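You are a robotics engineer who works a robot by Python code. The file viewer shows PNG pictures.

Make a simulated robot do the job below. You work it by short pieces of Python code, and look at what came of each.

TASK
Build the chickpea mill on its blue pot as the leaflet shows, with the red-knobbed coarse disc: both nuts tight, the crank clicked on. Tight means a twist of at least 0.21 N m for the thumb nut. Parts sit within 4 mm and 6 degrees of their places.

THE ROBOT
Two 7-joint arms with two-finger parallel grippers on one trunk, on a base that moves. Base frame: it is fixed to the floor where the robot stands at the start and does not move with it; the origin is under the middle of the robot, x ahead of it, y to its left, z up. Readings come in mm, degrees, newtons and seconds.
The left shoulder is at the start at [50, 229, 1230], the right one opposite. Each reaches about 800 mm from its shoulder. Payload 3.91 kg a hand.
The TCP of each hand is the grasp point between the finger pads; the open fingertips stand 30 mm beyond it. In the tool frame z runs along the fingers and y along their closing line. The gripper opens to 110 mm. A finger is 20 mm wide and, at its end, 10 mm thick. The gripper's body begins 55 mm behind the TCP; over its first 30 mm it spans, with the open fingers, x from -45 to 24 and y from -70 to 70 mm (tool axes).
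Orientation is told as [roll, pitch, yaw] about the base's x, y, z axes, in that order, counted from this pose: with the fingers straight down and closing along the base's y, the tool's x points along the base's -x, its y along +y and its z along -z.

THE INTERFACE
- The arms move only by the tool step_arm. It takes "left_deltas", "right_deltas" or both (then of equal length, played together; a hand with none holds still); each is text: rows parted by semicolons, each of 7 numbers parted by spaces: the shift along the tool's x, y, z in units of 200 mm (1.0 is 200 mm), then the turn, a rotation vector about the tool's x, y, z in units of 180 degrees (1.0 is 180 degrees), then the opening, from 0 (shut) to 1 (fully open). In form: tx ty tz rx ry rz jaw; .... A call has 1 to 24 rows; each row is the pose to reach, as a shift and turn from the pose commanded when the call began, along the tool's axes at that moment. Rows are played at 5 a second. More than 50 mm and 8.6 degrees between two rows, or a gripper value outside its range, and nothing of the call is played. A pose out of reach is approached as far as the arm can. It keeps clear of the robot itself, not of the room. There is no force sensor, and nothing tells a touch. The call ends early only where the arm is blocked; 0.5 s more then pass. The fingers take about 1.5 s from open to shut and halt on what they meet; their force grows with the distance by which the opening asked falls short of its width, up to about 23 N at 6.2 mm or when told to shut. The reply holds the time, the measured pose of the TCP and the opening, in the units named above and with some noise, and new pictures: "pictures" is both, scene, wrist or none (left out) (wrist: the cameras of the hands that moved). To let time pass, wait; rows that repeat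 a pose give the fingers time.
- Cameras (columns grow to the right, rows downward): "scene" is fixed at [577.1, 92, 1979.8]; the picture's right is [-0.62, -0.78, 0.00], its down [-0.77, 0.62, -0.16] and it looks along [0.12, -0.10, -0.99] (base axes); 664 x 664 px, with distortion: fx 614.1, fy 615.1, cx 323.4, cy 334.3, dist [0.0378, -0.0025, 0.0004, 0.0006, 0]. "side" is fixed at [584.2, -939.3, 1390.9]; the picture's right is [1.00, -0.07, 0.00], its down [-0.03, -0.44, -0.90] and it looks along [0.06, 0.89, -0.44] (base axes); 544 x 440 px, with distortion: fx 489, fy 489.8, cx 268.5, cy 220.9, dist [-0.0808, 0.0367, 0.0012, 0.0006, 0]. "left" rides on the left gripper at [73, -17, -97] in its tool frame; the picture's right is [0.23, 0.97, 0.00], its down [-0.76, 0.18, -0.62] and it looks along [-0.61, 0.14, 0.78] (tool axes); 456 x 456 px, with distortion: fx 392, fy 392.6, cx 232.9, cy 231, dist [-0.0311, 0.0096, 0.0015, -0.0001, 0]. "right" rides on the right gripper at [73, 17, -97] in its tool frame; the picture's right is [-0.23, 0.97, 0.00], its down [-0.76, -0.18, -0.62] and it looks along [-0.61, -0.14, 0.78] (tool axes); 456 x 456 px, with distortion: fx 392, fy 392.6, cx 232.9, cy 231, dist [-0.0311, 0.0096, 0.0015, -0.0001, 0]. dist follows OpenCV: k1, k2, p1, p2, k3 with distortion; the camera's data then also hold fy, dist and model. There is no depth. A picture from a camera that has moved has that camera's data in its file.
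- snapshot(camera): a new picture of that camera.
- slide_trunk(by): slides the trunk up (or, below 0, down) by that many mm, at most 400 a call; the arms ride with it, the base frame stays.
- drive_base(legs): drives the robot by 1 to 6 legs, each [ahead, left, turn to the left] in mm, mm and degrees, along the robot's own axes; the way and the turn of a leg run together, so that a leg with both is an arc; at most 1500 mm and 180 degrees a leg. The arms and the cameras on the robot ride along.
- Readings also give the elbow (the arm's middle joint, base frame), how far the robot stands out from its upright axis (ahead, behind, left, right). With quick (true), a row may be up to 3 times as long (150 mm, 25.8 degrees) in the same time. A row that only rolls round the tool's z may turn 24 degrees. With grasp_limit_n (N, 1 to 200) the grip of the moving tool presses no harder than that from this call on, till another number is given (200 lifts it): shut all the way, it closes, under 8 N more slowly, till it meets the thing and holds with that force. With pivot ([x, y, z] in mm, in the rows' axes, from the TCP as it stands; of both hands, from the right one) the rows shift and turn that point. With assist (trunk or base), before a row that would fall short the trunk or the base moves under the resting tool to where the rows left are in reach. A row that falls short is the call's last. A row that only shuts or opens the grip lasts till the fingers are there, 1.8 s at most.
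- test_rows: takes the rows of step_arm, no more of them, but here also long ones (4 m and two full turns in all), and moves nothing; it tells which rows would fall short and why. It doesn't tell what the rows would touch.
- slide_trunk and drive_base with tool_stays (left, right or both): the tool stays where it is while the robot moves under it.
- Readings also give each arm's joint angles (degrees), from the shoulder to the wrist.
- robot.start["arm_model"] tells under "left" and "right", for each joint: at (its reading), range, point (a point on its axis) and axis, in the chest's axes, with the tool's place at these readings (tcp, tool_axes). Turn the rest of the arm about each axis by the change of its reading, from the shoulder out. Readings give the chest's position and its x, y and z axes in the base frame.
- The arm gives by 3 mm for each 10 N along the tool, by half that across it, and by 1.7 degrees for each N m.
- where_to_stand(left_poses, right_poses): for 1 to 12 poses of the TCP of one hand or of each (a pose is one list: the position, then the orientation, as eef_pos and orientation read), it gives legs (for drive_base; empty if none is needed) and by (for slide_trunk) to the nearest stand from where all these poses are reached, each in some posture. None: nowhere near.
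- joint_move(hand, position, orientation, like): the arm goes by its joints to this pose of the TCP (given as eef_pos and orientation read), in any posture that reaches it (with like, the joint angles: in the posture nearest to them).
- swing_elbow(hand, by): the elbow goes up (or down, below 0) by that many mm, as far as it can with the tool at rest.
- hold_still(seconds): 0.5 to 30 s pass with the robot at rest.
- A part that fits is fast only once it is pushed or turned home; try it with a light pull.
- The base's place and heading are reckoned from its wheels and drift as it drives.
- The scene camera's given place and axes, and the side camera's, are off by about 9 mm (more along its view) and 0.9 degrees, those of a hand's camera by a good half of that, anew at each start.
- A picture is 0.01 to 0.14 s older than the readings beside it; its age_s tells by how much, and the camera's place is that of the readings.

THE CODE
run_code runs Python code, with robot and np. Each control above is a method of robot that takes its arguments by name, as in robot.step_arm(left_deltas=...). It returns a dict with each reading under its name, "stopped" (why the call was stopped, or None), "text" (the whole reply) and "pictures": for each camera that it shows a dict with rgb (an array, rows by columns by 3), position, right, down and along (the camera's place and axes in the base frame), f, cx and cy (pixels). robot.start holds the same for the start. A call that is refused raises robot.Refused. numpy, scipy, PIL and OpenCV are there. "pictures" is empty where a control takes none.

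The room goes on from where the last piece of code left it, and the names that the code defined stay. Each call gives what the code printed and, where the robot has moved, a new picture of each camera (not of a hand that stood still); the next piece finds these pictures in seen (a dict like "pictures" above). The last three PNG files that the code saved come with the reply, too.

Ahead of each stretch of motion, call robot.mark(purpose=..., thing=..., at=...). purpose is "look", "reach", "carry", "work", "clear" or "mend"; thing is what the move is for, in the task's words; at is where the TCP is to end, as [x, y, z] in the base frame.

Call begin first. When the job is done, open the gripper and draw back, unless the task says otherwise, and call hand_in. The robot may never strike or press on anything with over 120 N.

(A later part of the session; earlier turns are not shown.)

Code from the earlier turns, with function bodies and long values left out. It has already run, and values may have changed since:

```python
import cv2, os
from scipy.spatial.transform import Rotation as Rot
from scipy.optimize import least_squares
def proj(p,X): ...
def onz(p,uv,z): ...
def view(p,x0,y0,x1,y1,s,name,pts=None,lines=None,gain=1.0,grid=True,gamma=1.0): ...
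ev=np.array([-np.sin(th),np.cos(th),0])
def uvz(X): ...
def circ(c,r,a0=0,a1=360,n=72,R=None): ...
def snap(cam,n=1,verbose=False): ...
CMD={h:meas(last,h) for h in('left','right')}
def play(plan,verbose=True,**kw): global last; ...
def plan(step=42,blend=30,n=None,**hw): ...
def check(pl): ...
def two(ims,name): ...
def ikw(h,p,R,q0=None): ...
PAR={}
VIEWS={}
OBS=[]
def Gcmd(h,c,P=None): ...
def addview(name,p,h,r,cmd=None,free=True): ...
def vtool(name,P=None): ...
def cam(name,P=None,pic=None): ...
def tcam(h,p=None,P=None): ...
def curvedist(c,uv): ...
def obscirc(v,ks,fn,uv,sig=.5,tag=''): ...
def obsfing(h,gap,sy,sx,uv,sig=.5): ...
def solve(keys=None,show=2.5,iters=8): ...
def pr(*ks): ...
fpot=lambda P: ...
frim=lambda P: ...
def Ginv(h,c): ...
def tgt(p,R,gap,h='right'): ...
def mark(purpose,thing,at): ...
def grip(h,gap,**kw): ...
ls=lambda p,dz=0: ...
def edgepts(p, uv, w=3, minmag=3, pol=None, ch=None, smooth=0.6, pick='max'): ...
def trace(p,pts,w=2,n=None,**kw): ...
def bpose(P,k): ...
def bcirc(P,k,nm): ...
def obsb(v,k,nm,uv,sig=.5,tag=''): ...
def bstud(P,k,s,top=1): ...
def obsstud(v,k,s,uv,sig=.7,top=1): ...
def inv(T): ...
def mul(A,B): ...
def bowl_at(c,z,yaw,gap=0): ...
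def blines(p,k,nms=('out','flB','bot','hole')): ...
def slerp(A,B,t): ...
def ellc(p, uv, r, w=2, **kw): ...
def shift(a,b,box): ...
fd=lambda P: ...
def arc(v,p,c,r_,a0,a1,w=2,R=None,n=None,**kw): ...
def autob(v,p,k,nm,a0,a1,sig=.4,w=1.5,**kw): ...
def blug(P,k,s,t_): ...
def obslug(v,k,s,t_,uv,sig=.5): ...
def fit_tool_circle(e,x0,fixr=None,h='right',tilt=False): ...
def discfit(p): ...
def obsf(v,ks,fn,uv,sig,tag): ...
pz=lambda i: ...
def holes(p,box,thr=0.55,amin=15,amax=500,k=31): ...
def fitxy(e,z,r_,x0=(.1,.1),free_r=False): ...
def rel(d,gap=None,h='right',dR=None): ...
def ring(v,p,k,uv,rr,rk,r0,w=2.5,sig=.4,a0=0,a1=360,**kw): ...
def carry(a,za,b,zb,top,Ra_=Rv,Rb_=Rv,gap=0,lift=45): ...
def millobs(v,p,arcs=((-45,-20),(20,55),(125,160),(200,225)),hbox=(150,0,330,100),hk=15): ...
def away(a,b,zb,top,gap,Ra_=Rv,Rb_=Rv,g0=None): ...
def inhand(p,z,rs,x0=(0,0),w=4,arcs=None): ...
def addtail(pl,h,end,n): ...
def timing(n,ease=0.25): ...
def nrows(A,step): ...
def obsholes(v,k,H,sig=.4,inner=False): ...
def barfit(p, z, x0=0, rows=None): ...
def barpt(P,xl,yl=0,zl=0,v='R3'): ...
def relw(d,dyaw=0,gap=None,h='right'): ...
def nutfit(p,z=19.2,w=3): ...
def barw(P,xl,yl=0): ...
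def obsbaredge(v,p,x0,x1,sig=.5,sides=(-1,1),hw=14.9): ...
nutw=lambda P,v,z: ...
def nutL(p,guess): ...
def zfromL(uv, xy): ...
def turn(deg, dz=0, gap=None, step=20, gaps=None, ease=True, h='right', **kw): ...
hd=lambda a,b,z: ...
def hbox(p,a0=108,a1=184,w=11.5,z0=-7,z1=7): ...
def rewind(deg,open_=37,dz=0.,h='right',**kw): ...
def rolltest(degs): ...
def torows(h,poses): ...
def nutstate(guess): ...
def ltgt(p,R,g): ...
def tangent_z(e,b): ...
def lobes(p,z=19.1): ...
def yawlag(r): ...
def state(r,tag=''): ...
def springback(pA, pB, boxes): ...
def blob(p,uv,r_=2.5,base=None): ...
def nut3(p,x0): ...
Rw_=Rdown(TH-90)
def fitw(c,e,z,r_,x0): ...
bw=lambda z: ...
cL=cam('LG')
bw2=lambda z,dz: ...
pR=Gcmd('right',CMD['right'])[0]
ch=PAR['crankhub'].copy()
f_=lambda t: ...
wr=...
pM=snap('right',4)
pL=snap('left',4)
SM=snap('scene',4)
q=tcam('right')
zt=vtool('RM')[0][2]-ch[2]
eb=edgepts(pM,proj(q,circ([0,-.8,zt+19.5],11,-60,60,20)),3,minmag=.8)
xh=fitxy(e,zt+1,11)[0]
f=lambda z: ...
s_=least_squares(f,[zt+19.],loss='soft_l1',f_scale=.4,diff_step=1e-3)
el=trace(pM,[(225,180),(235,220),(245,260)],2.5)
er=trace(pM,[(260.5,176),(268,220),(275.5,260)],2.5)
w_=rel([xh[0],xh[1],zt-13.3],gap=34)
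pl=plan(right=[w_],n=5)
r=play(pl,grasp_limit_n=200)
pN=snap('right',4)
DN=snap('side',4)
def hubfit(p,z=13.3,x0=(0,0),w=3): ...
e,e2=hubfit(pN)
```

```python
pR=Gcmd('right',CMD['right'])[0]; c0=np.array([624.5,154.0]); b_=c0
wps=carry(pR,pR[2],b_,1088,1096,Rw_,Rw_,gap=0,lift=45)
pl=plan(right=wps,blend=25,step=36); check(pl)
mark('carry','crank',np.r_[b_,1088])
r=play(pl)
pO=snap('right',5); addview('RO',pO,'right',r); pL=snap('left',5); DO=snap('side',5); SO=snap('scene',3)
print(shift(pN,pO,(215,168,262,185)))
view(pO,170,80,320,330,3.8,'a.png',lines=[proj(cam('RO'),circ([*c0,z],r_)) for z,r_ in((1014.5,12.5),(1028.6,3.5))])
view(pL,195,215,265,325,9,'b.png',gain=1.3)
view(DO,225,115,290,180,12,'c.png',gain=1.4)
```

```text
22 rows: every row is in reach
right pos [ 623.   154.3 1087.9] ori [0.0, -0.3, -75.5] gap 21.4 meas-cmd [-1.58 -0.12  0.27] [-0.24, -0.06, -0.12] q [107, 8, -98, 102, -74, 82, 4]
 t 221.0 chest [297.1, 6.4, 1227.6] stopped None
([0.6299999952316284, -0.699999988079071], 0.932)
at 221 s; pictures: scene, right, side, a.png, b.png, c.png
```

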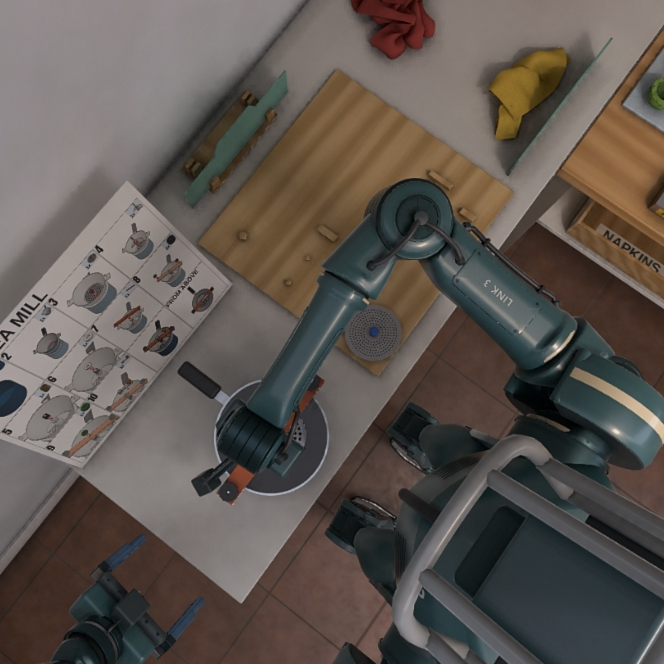

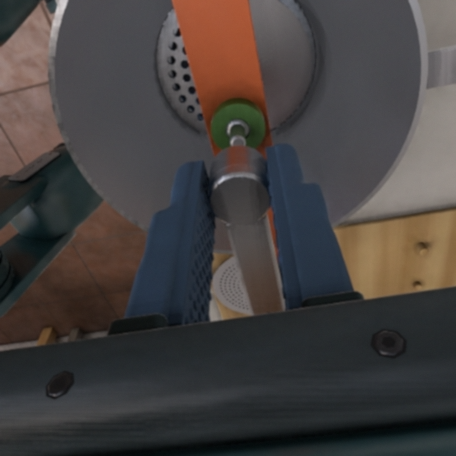

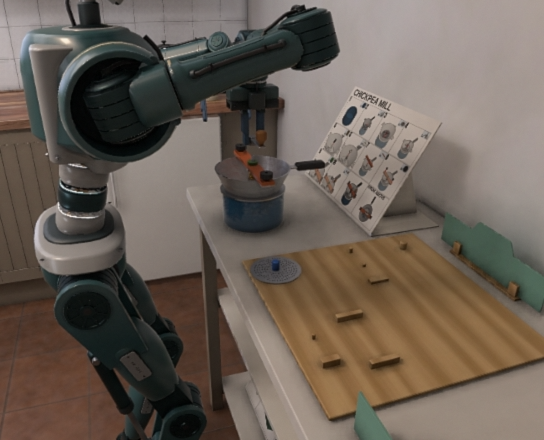

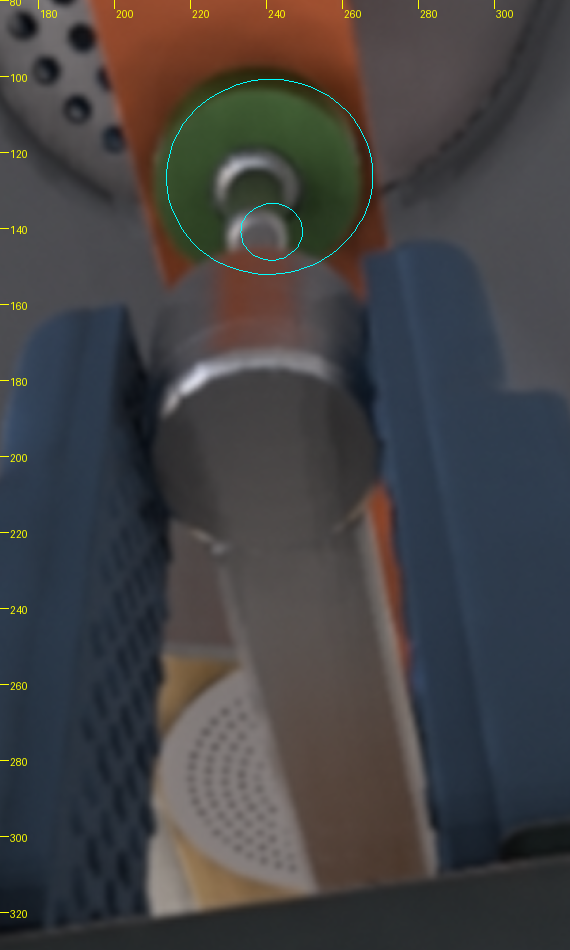

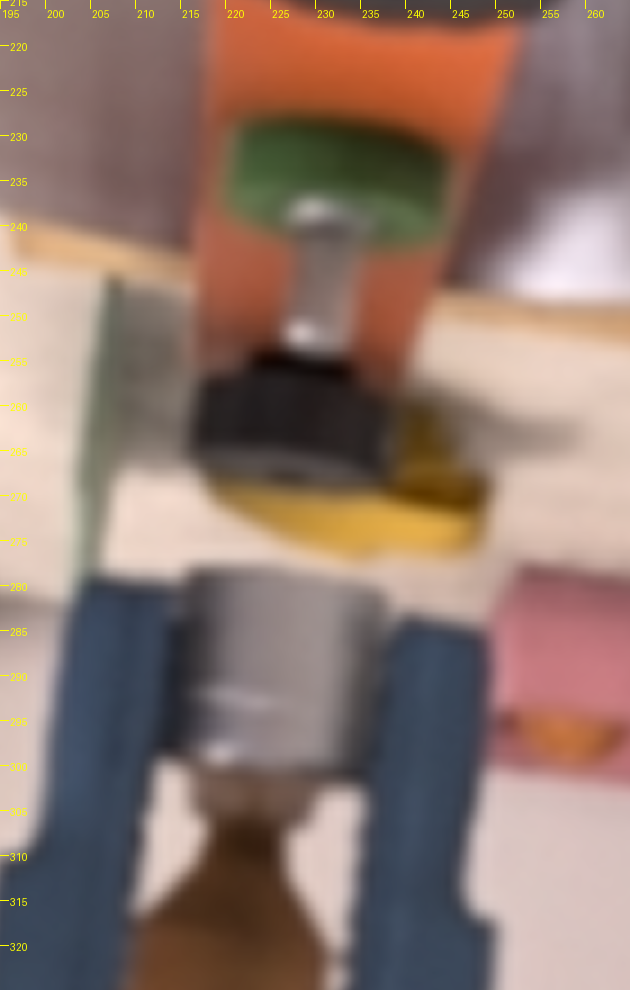

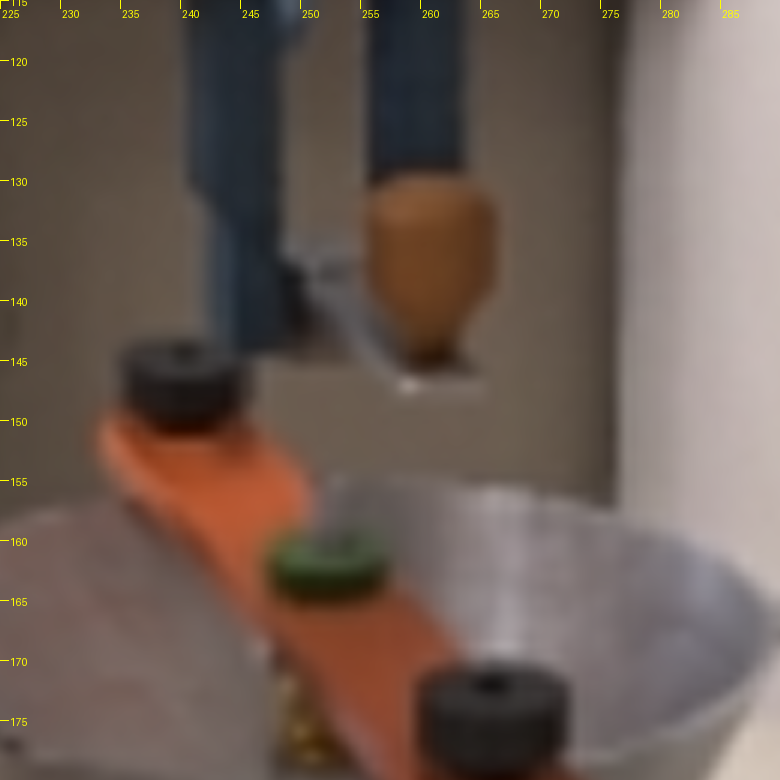

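```python
E=[autob('RO',pO,'b7','out',a,b,w=5) for a,b in((-110,-45),(45,110))]
H=holes(pO,(160,15,215,125),amin=10,amax=120,k=17)
solve(['vRO']); Hh=obsholes('RO','d3',H); print(len(H),len(Hh))
OBS[:]=[o for o in OBS if len(np.atleast_1d(o[2](PAR)))>0 and not o[0].startswith('RO:b7') and not o[0].startswith('RK:')]
solve(['vRO'])
E=[autob('RO',pO,'b7','out',a,b,w=1.8) for a,b in((-110,-45),(45,110))]+[autob('RO',pO,'b7','in',45,110,w=1.8)]
solve(['vRO']); print('view-cmd',vtool('RO')[0]-Gcmd('right',CMD['right'])[0], np.degrees(Rot.from_matrix(vtool('RO')[1]@Rw_.T).as_rotvec()))
cO=cam('RO'); out={}; EE=[]
for nm,z,r_,a0,a1,w,ch_ in(('sh',1014.5,5,0,205,1.8,[.4,.1,.5]),('tip',1028.6,3.5,10,200,1.8,[.4,.1,.5]),('bushb',1007,12.4,40,170,2.5,[1,-1,0])):
    e=edgepts(pO,proj(cO,circ([*c0,z],r_,a0,a1,24)),w,ch=ch_,minmag=1); EE.append(e)
    out[nm]=fitw(cO,e,z,r_,c0); print(nm,out[nm])
e=edgepts(pO,proj(q,circ([0,0,14.3],11,-45,55,25)),2,ch=[.33]*3,minmag=1); print('top',fitxy(e,14.3,11))
eb=edgepts(pO,proj(q,circ([0,0,33.3],11,-75,-12,12)),2.5,minmag=1); eb=np.vstack([eb,edgepts(pO,proj(q,circ([0,0,33.3],11,12,50,9)),2.5,minmag=1)]); print('bottom',fitxy(eb,33.3,11))
view(pO,195,90,285,235,6.5,'a.png',pts=np.vstack(EE+[e,eb]),gain=1.3)
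hw=lambda x_,z:mul(vtool('RO'),(np.r_[x_,z],np.eye(3)))[0]
dL=np.array(shift(VIEWS['LG']['p'],pL,(140,120,330,222))[0]); print(dL)
ln=[proj(cL,circ(hw([0,0],z),r_))+dL for z,r_ in((13.3,10),(33.3,11))]+[proj(cL,circ([*c0,z],r_))+dL for z,r_ in((1014.5,5),(1028.6,3.5))]
view(pL,205,230,255,310,12,'b.png',gain=1.3,lines=ln)
kn=mul(inv(vtool('RN')),(PAR['crankknob'],np.eye(3)))[0]; print('knob in tool at pick',kn)
ka=proj(cam('D'),mul(vtool('RO'),(kn,np.eye(3)))[0]); 
two([view(DO,245,120,275,152,16,None,gain=1.4,pts=ka,lines=[proj(cam('D'),circ(mul(vtool('RO'),(kn,np.eye(3)))[0]-[0,0,2],12))]),view(DN,310,328,352,372,16*.72,None,gain=1.3,pts=proj(cam('D'),PAR['crankknob']),lines=[proj(cam('D'),circ(PAR['crankknob']-[0,0,2],12))])],'c.png')
```

```text
cost 49.6 its 5
  big RO:b7:out-110 12.7
9 9
cost 19.3 its 3
cost 27.6 its 3
  big RO:holes 2.6
view-cmd [ 0.14  0.44 -0.66] [-0.15 -0.09 -0.1 ]
sh (array([624.54, 153.48]), 0.17)
tip (array([624.49, 154.04]), 0.15)
bushb (array([624.62, 153.83]), 0.19)
top (array([-0.27,  0.32]), 0.27)
bottom (array([ 0.11, -0.01]), 0.61)
[ 0.26 -0.68]
knob in tool at pick [-65.76   0.73 -14.29]
at 221 s; pictures: a.png, b.png, c.png
```

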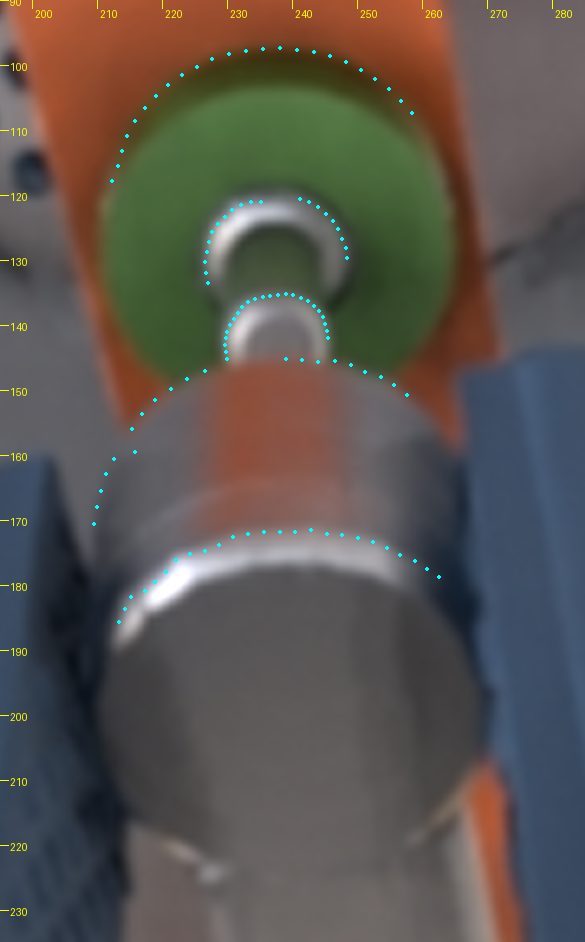

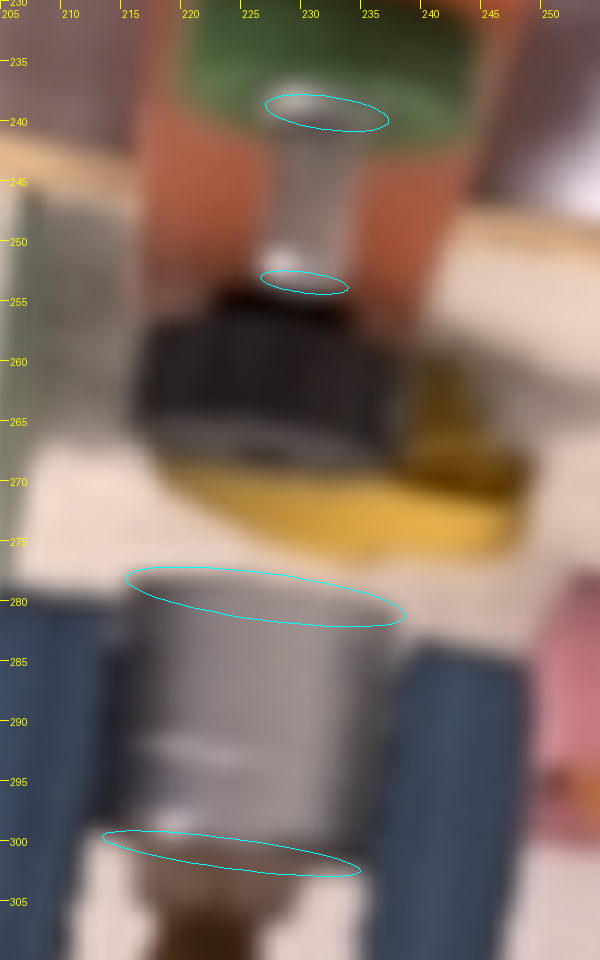

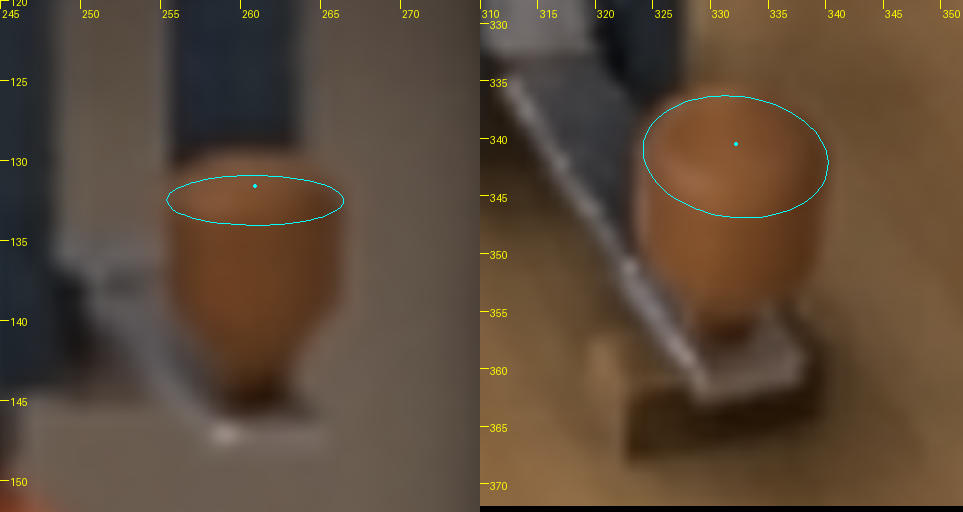

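```python
pc0=tgt(np.array([624.45,153.5,1088]),Rw_,0)[0]; p0,R0_=CMD['right']; tr=pc0-p0; print(tr)
mark('carry','crank',[624.5,153.5,1056])
r=play({'right':[(p0+tr*min(1,-z/12)+np.array([0,0,z]),R0_,0) for z in(-4,-12,-19,-23.5,-26.5,-29,-31,-32)]})
pP=snap('right',3); pL=snap('left',5)
print('hub shift in hand',shift(pO,pP,(215,168,262,185)))
dL=np.array(shift(VIEWS['LG']['p'],pL,(140,120,330,222))[0]); print(dL)
zc=Gcmd('right',CMD['right'])[0][2]
ln=[proj(cL,circ([*c0,zc-z],r_))+dL for z,r_ in((13.3,10),(33.3,11))]
two([view(pP,170,110,310,240,6,None,gain=1.3),view(pL,200,215,265,285,11,None,gain=1.3,lines=ln)],'a.png')
```

```text
[-0.05 -0.5   0.  ]
right pos [ 624.3  153.4 1056.4] ori [0.0, -0.2, -75.5] gap 21.4 meas-cmd [-0.23 -0.52  0.77] [-0.14, -0.03, -0.12] q [104, 8, -101, 103, -78, 79, 5]
 t 222.9 chest [297.0, 6.4, 1227.5] stopped None
hub shift in hand ([-0.1599999964237213, 0.10999999940395355], 0.989)
[ 0.23 -0.64]
at 223 s; pictures: scene, right, side, a.png
```

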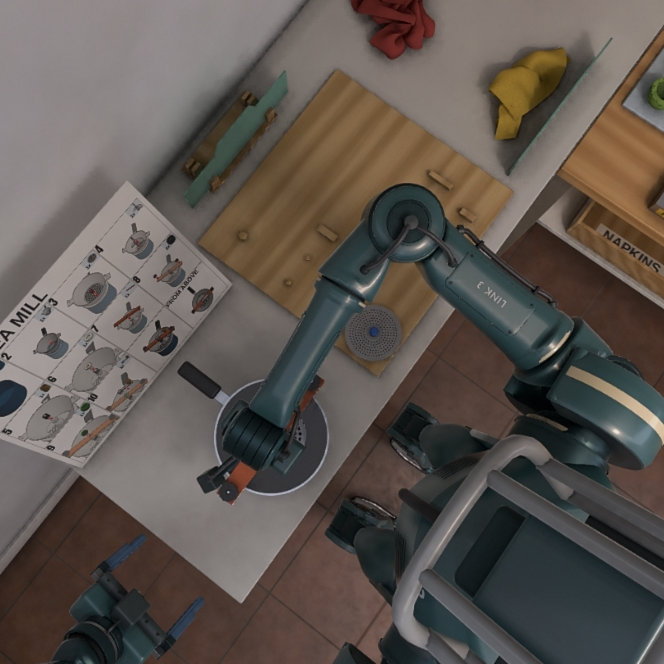

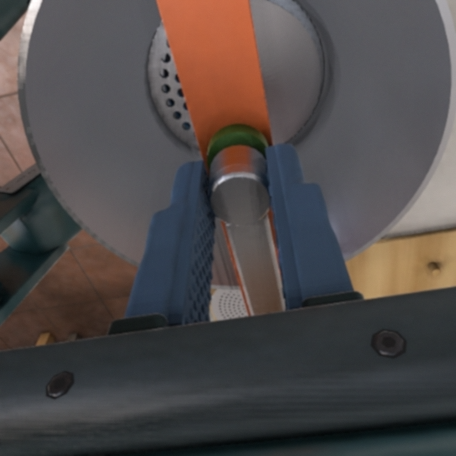

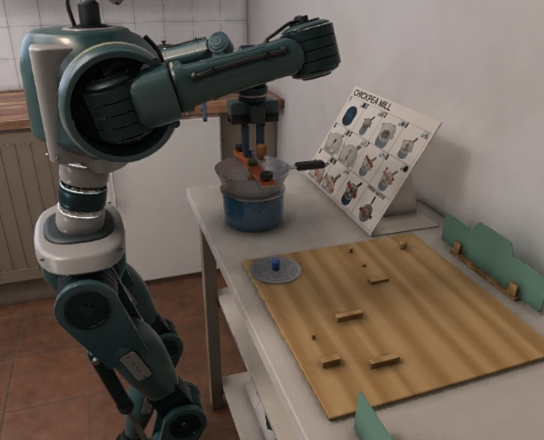

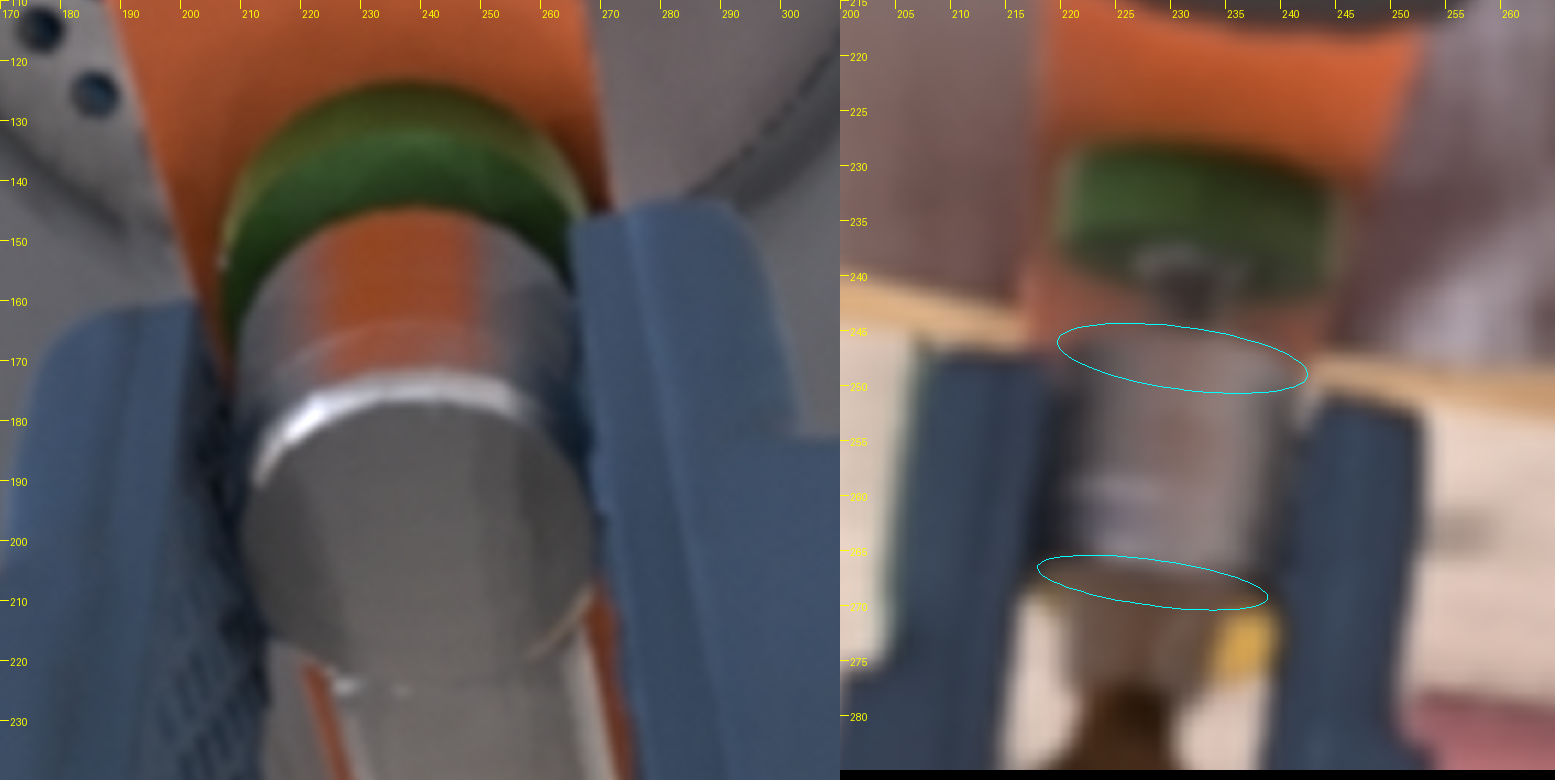

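```python
pL0=pL; zc0=zc
def hubz(tag=''):
    pL=snap('left',5); pR_=snap('right',3)
    d0=np.array(shift(pL0,pL,(140,120,330,222))[0])
    # the knob's neck and the fingers' outer steps in the left picture
    def tr_(box,guess):
        x0,y0,x1,y1=box; A_=pL0['f32'][y0:y1,x0:x1].astype(np.float32); res=cv2.matchTemplate(pL['f32'][y0-22:y1+6,x0-6:x1+6].astype(np.float32),A_,cv2.TM_CCOEFF_NORMED)
        j,i=np.unravel_index(res.argmax(),res.shape); c=res[max(j-1,0):j+2,i]; dj=(c[0]-c[2])/(2*(c[0]-2*c[1]+c[2])) if len(c)==3 else 0
        return round(float(j+dj-22-d0[1]),2),round(float(res.max()),2)
    k=(proj(cL,[*c0,1036])-proj(cL,[*c0,1035]))[0,1]; kk=(proj(cL,np.r_[c0,1050]-66*ev)-proj(cL,np.r_[c0,1049]-66*ev))[0,1]
    a=tr_((217,274,236,292),0); b=tr_((197,270,216,290),0)
    print(tag,'cmd dz',round(Gcmd('right',CMD['right'])[0][2]-zc0,2),'knob dz',round(a[0]/kk,2),a[1],'finger dz',round(b[0]/k,2),b[1],'hub in hand',shift(pP,pR_,(215,168,262,185)))
    return pL,pR_,d0
mark('work','crank',[624.5,153.5,1047.5])
R0_=CMD['right'][1]; atz=lambda z,g=0:(pc0+np.array([0,0,z-1088]),R0_,g)
r=play({'right':[atz(z) for z in(1053,1050,1047.5,1045.5,1044.5)]})
pL,pQ,d0=hubz()
ln=[proj(cL,circ([*c0,z],r_))+dL+d0 for z,r_ in((1034.5,10),(1014.5,11))]
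two([view(pQ,170,110,310,240,6,None,gain=1.3),view(pL,200,215,265,285,11,None,gain=1.3,lines=ln)],'a.png')
```

```text
right pos [ 623.4  152.8 1048.1] ori [0.1, -0.3, -75.5] gap 21.4 meas-cmd [-1.13 -1.12  3.97] [-0.21, -0.16, -0.12] q [104, 8, -101, 103, -79, 78, 6]
 t 224.1 chest [296.5, 6.1, 1227.7] stopped None
 cmd dz -11.5 knob dz -6.05 0.92 finger dz -7.7 0.96 hub in hand ([0.03999999910593033, -0.009999999776482582], 0.998)
at 224 s; pictures: scene, right, side, a.png
```

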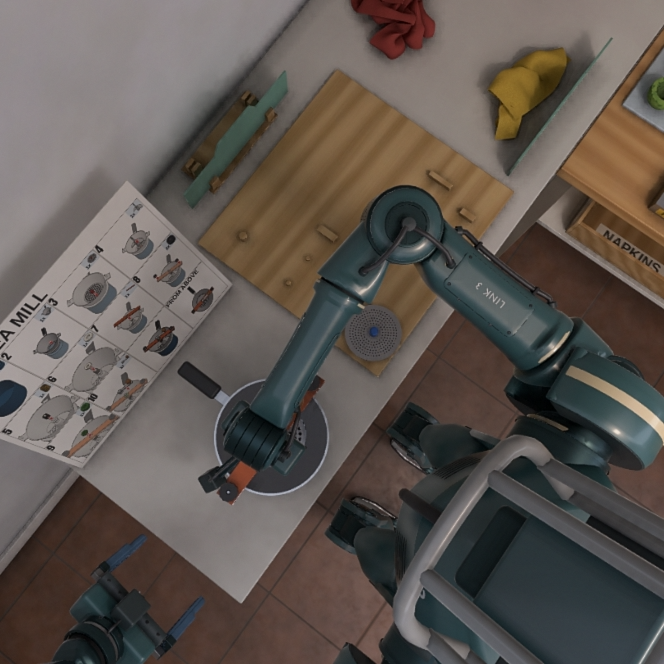

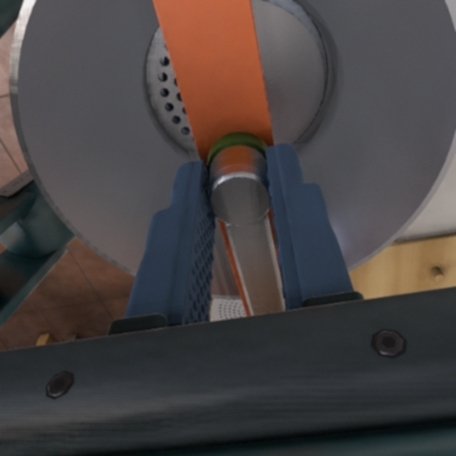

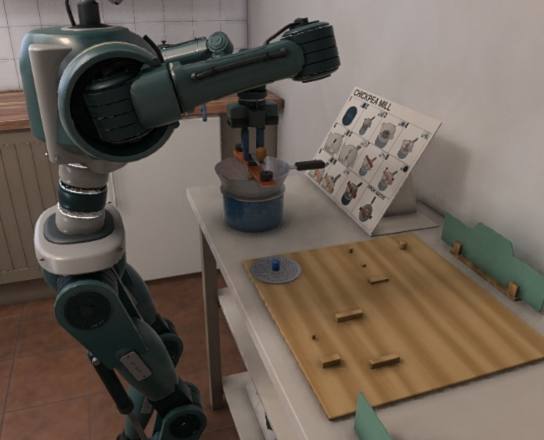

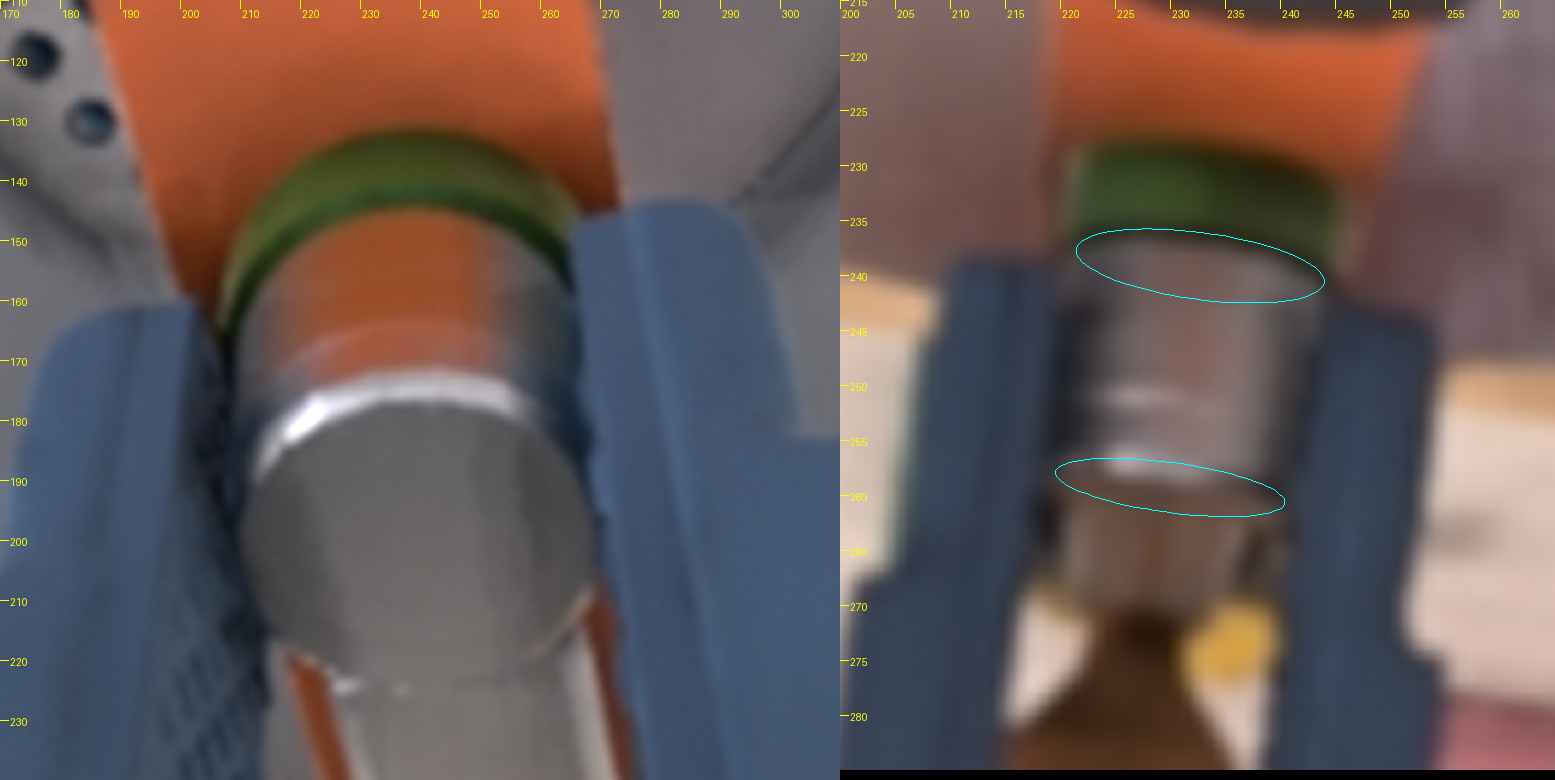

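```python
pL1=pL; pQ1=pQ
r=play({'right':[atz(z) for z in(1042.5,1040.5,1039.5)]})
pL,pQ,d0=hubz()
print('bush edge in hand picture',shift(pQ1,pQ,(222,124,256,142)),'left: fingers',shift(pL1,pL,(200,232,218,275)),'hub',shift(pL1,pL,(221,246,238,263)),'bush',shift(pL1,pL,(216,222,248,234)))
two([view(pQ,170,110,310,240,6,None,gain=1.3),view(pL,200,215,265,285,11,None,gain=1.3,lines=ln)],'a.png')
```

```text
right pos [ 624.8  154.3 1046.9] ori [0.2, -0.1, -75.6] gap 21.3 meas-cmd [0.27 0.38 7.77] [0.0, -0.2, -0.22] q [103, 8, -102, 103, -79, 78, 6]
 t 225.1 chest [295.1, 6.2, 1228.5] stopped None
 cmd dz -16.5 knob dz -5.72 0.92 finger dz -8.89 0.94 hub in hand ([0.5799999833106995, 2.3299999237060547], 0.962)
bush edge in hand picture ([0.699999988079071, 2.990000009536743], 0.958) left: fingers ([0.27000001072883606, -0.3199999928474426], 0.985) hub ([1.059999942779541, -0.03999999910593033], 0.982) bush ([0.10000000149011612, 0.3799999952316284], 0.965)
at 225 s; pictures: scene, side, a.png
```

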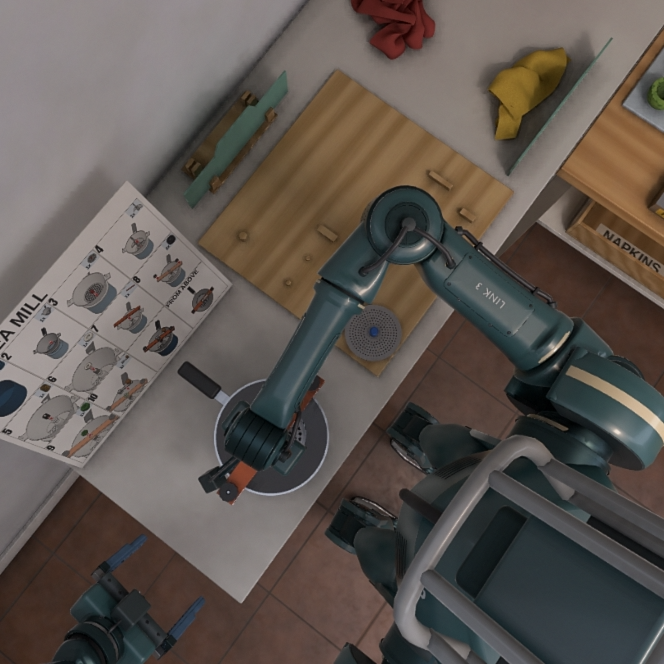

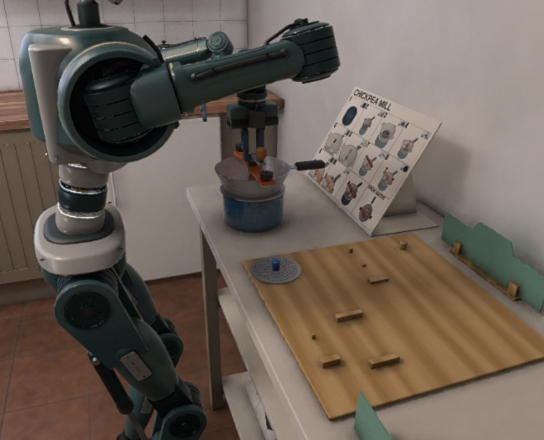

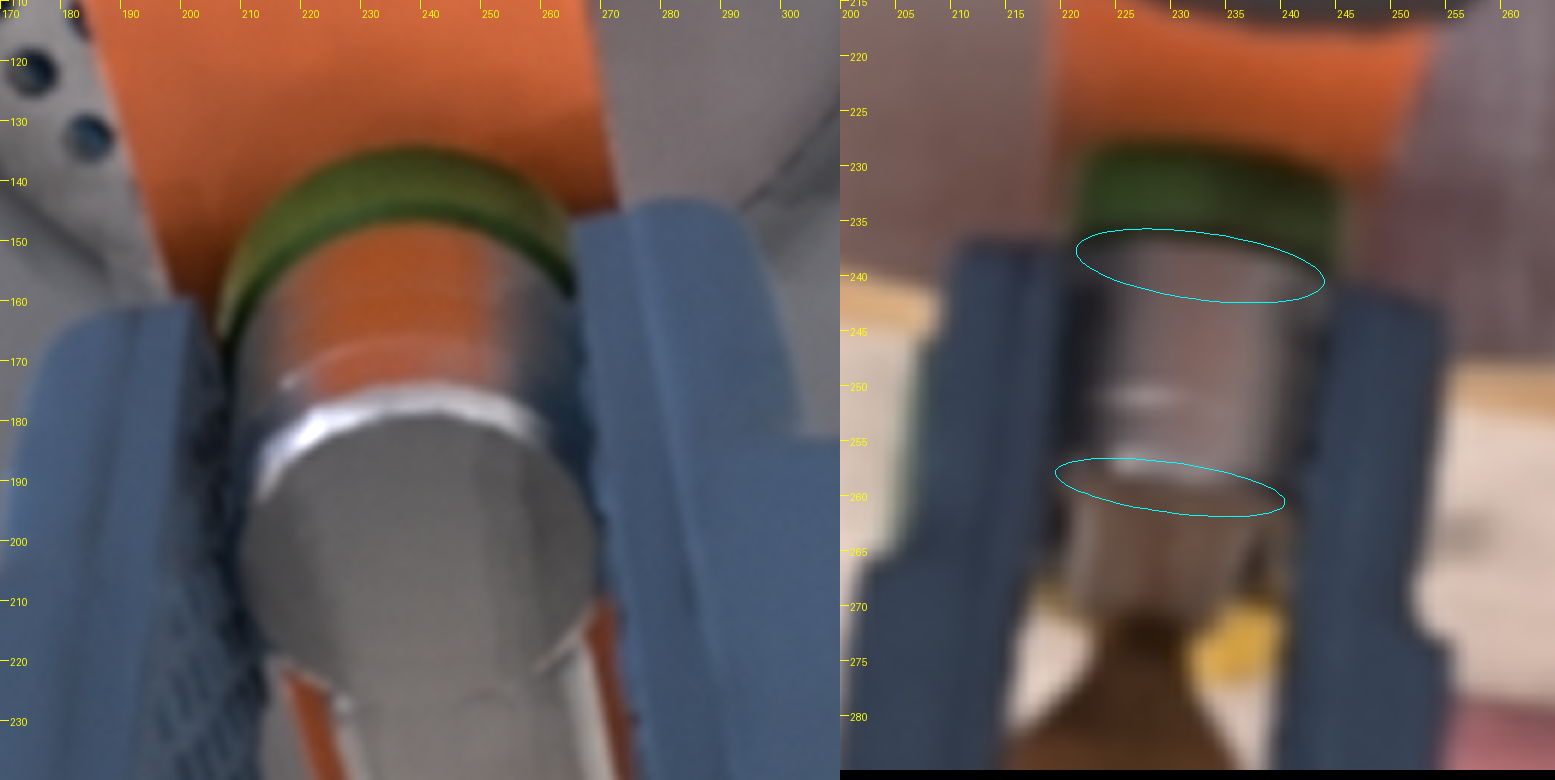

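```python
pL2=pL; pQ2=pQ; DQ2=snap('side',5)
mark('work','crank',[624.5,153.5,1049])
r=play({'right':[atz(z) for z in(1043,1046.5,1048.3,1049.3)]})
pL,pQ,d0=hubz(); DQ3=snap('side',5)
print('bush edge in hand picture',shift(pQ2,pQ,(222,127,256,143)),'hub in hand',shift(pQ2,pQ,(215,170,262,187)),'bar',shift(pQ2,pQ,(150,40,200,140)))
print('left: pot',shift(pL2,pL,(170,50,330,125)),'bowl',shift(pL2,pL,(135,160,215,245)),'nut',shift(pL2,pL,(215,160,270,222)),'hub',shift(pL2,pL,(221,246,238,263)),'bush',shift(pL2,pL,(216,222,248,234)))
two([view(pQ,170,110,310,240,6,None,gain=1.3),view(pL,200,215,265,285,11,None,gain=1.3,lines=ln)],'a.png')
two([view(pQ2,130,0,350,170,3.4,None,gain=1.3),view(pQ,130,0,350,170,3.4,None,gain=1.3)],'b.png')
```

```text
right pos [ 622.9  152.4 1047.5] ori [0.0, -0.4, -75.6] gap 21.1 meas-cmd [-1.63 -1.52 -1.43] [-0.34, -0.08, -0.22] q [104, 8, -102, 103, -78, 78, 6]
 t 226.0 chest [296.6, 7.1, 1227.6] stopped None
 cmd dz -6.7 knob dz -5.2 0.96 finger dz -8.42 0.95 hub in hand ([0.41999998688697815, 2.9000000953674316], 0.987)
bush edge in hand picture ([0.6700000166893005, -1.7300000190734863], 0.996) hub in hand ([-0.09000000357627869, 0.5099999904632568], 0.99) bar ([0.8299999833106995, -1.7899999618530273], 0.991)
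left: pot ([-0.8199999928474426, 0.25999999046325684], 0.993) bowl ([-0.5899999737739563, -0.1599999964237213], 0.994) nut ([-1.350000023841858, 0.20999999344348907], 0.974) hub ([-2.440000057220459, 1.2999999523162842], 0.958) bush ([-0.7900000214576721, -0.03999999910593033], 0.992)
at 226 s; pictures: scene, side, a.png, b.png
```

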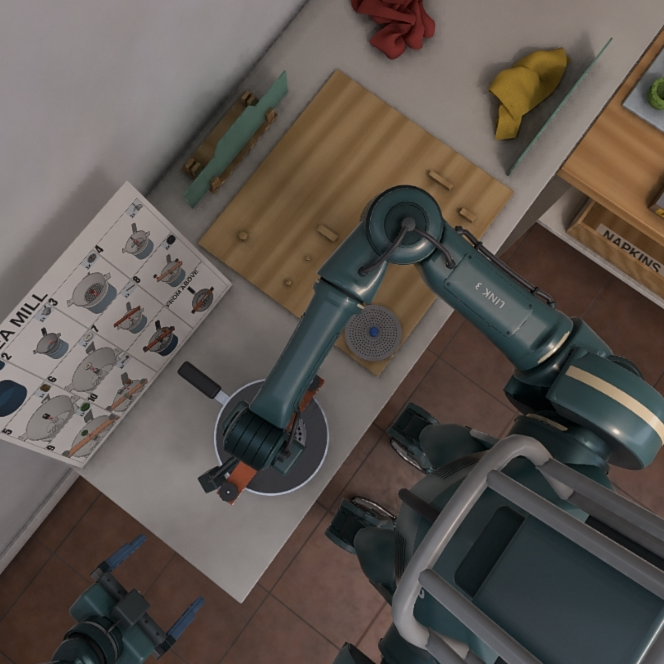

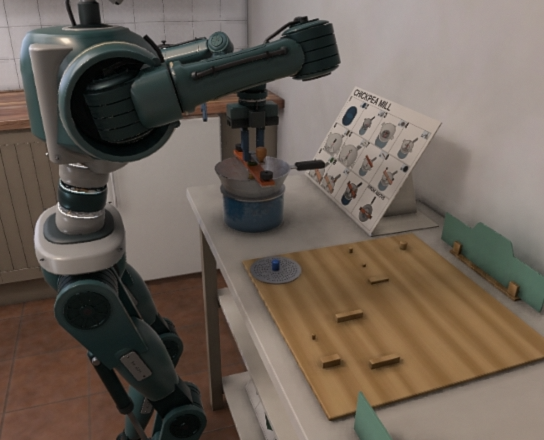

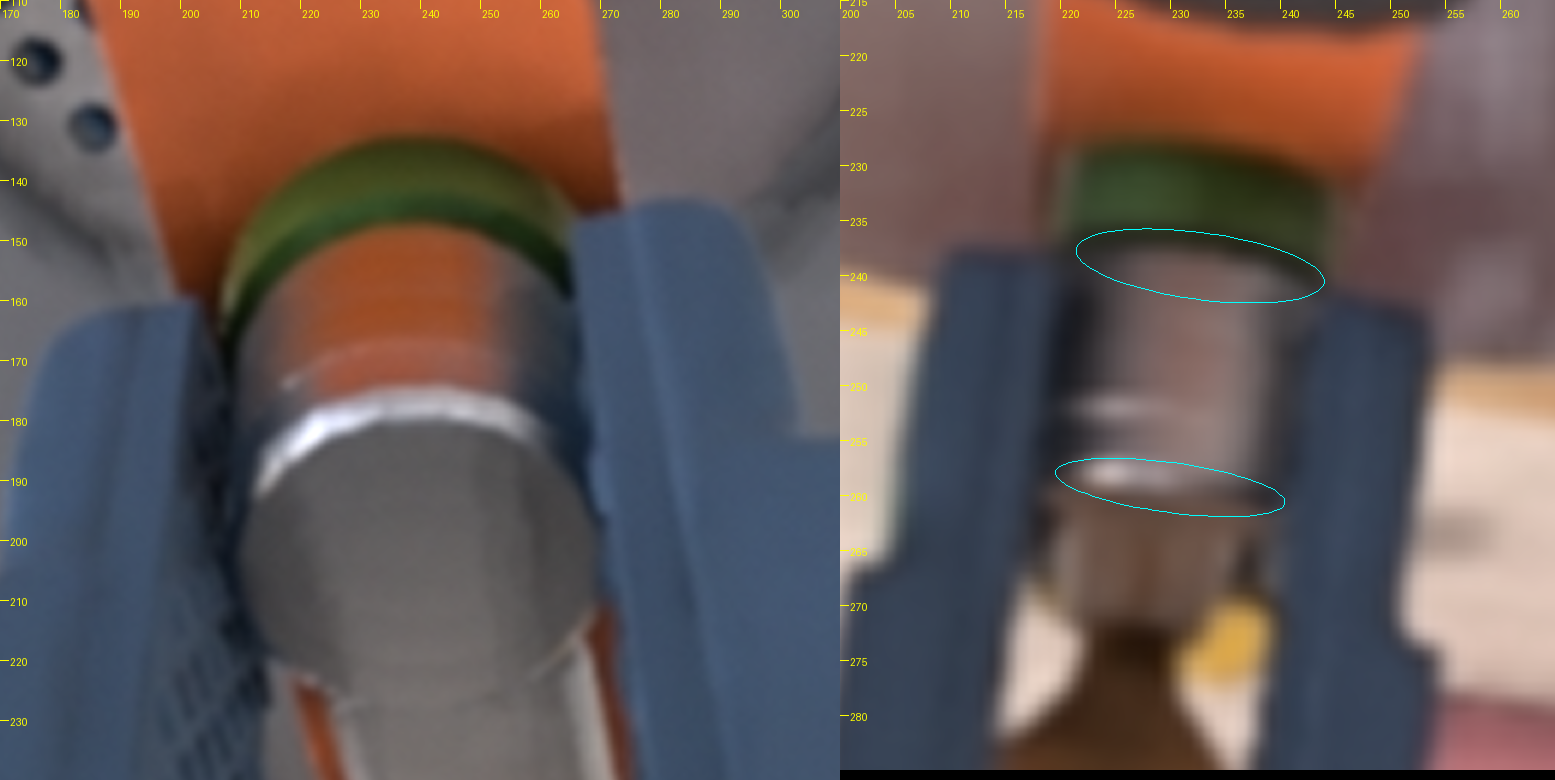

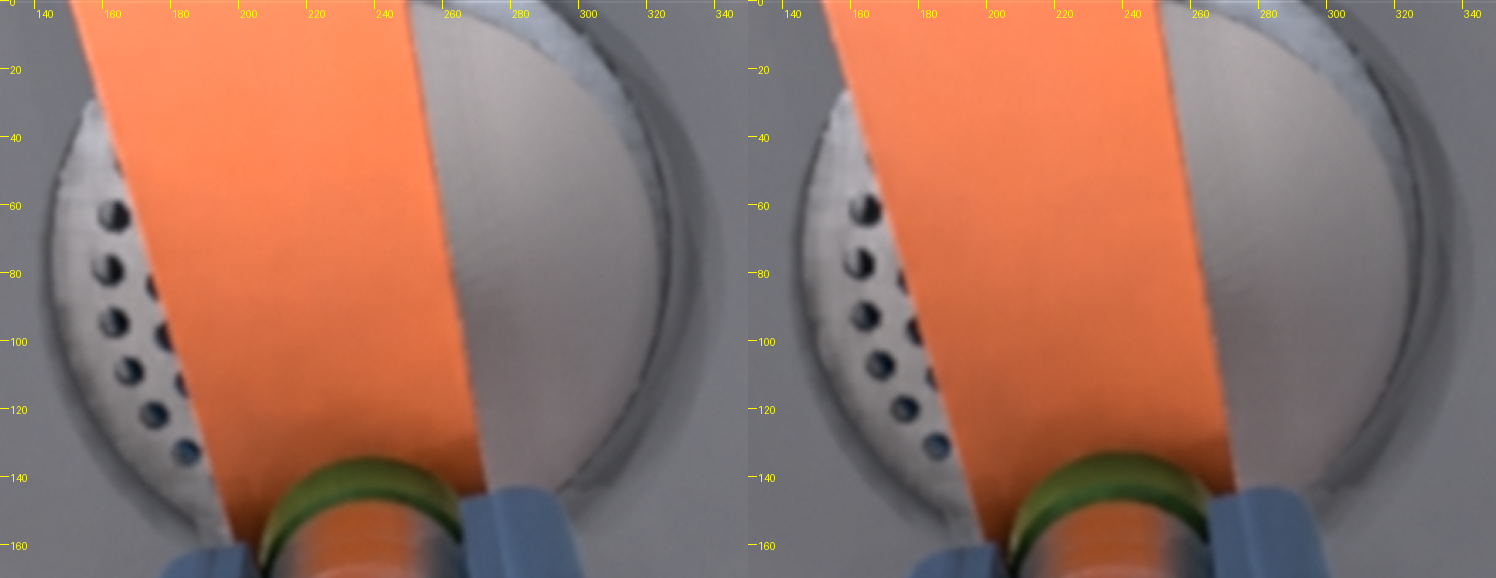

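```python
pQ3=snap('right',8); pL3=snap('left',8)
def paddle_vs_disc(p):
    # camera pose from the disc's holes and the bowl's rim, then the blade's outer edge in that frame
    return None
boxes={'holes':(152,52,182,128),'bladeTop':(262,2,300,30),'bladeR':(296,22,318,70),'bowlhole':(320,50,340,130),'rimL':(0,20,40,130),'rimR':(385,150,450,240)}
for nm,(a_,b_) in {'free->12N':(pP,pQ1),'12N->25N':(pQ1,pQ2),'25N->pull':(pQ2,pQ3),'12N->pull':(pQ1,pQ3)}.items():
    print(nm)
    for k,b in boxes.items():
        try: d,cc=shift(a_,b_,b); print('   ',k,np.round(d,2),cc)
        except Exception as ex: print('   ',k,'fail')
DQ3=snap('side',10)
for k,b in {'spring':(244,167,255,181),'knob':(254,146,268,164),'nutL':(233,141,246,152),'pot':(220,200,285,232),'bowl':(212,152,235,195)}.items():
    try: print(k,shift(DQ2,DQ3,b))
    except Exception: print(k,'fail')
two([view(DQ2,235,140,275,190,15,None,gain=1.6),view(DQ3,235,140,275,190,15,None,gain=1.6)],'a.png')
two([view(pQ1,250,0,345,150,5,None,gain=1.3),view(pQ2,250,0,345,150,5,None,gain=1.3),view(pQ3,250,0,345,150,5,None,gain=1.3)],'b.png')
```

```text
free->12N
    holes [-1.24  3.9 ] 0.964
    bladeTop fail
    bladeR [2.61 1.61] 0.964
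    bowlhole [3.21 3.22] 0.828
    rimL [-7.98  5.4 ] 0.971
    rimR [10.26  3.53] 0.981
12N->25N
    holes [-0.56  2.59] 0.99
    bladeTop fail
    bladeR [0.48 2.64] 0.95
    bowlhole [-0.32  2.8 ] 0.82
    rimL [-1.27  3.1 ] 0.977
    rimR [1.07 2.18] 0.997
25N->pull
    holes [ 0.84 -1.79] 0.99
    bladeTop [ 3.14 -0.3 ] 0.822
    bladeR [2.25 0.79] 0.923
    bowlhole [ 0.89 -0.47] 0.985
    rimL [ 0.93 -1.97] 0.991
    rimR [ 0.23 -1.13] 0.985
12N->pull
    holes [0.26 0.81] 0.972
    bladeTop fail
    bladeR [ 0.49 -0.19] 0.922
    bowlhole [0.61 1.9 ] 0.992
    rimL [-0.15  0.6 ] 0.992
    rimR [1.38 1.01] 0.968
spring ([0.46000000834465027, 0.17000000178813934], 0.862)
knob ([0.12999999523162842, -0.4000000059604645], 0.925)
nutL ([0.20999999344348907, 0.03999999910593033], 0.991)
pot ([-0.0, 0.019999999552965164], 1.0)
bowl ([-0.03999999910593033, -0.019999999552965164], 1.0)
at 226 s; pictures: a.png, b.png
```

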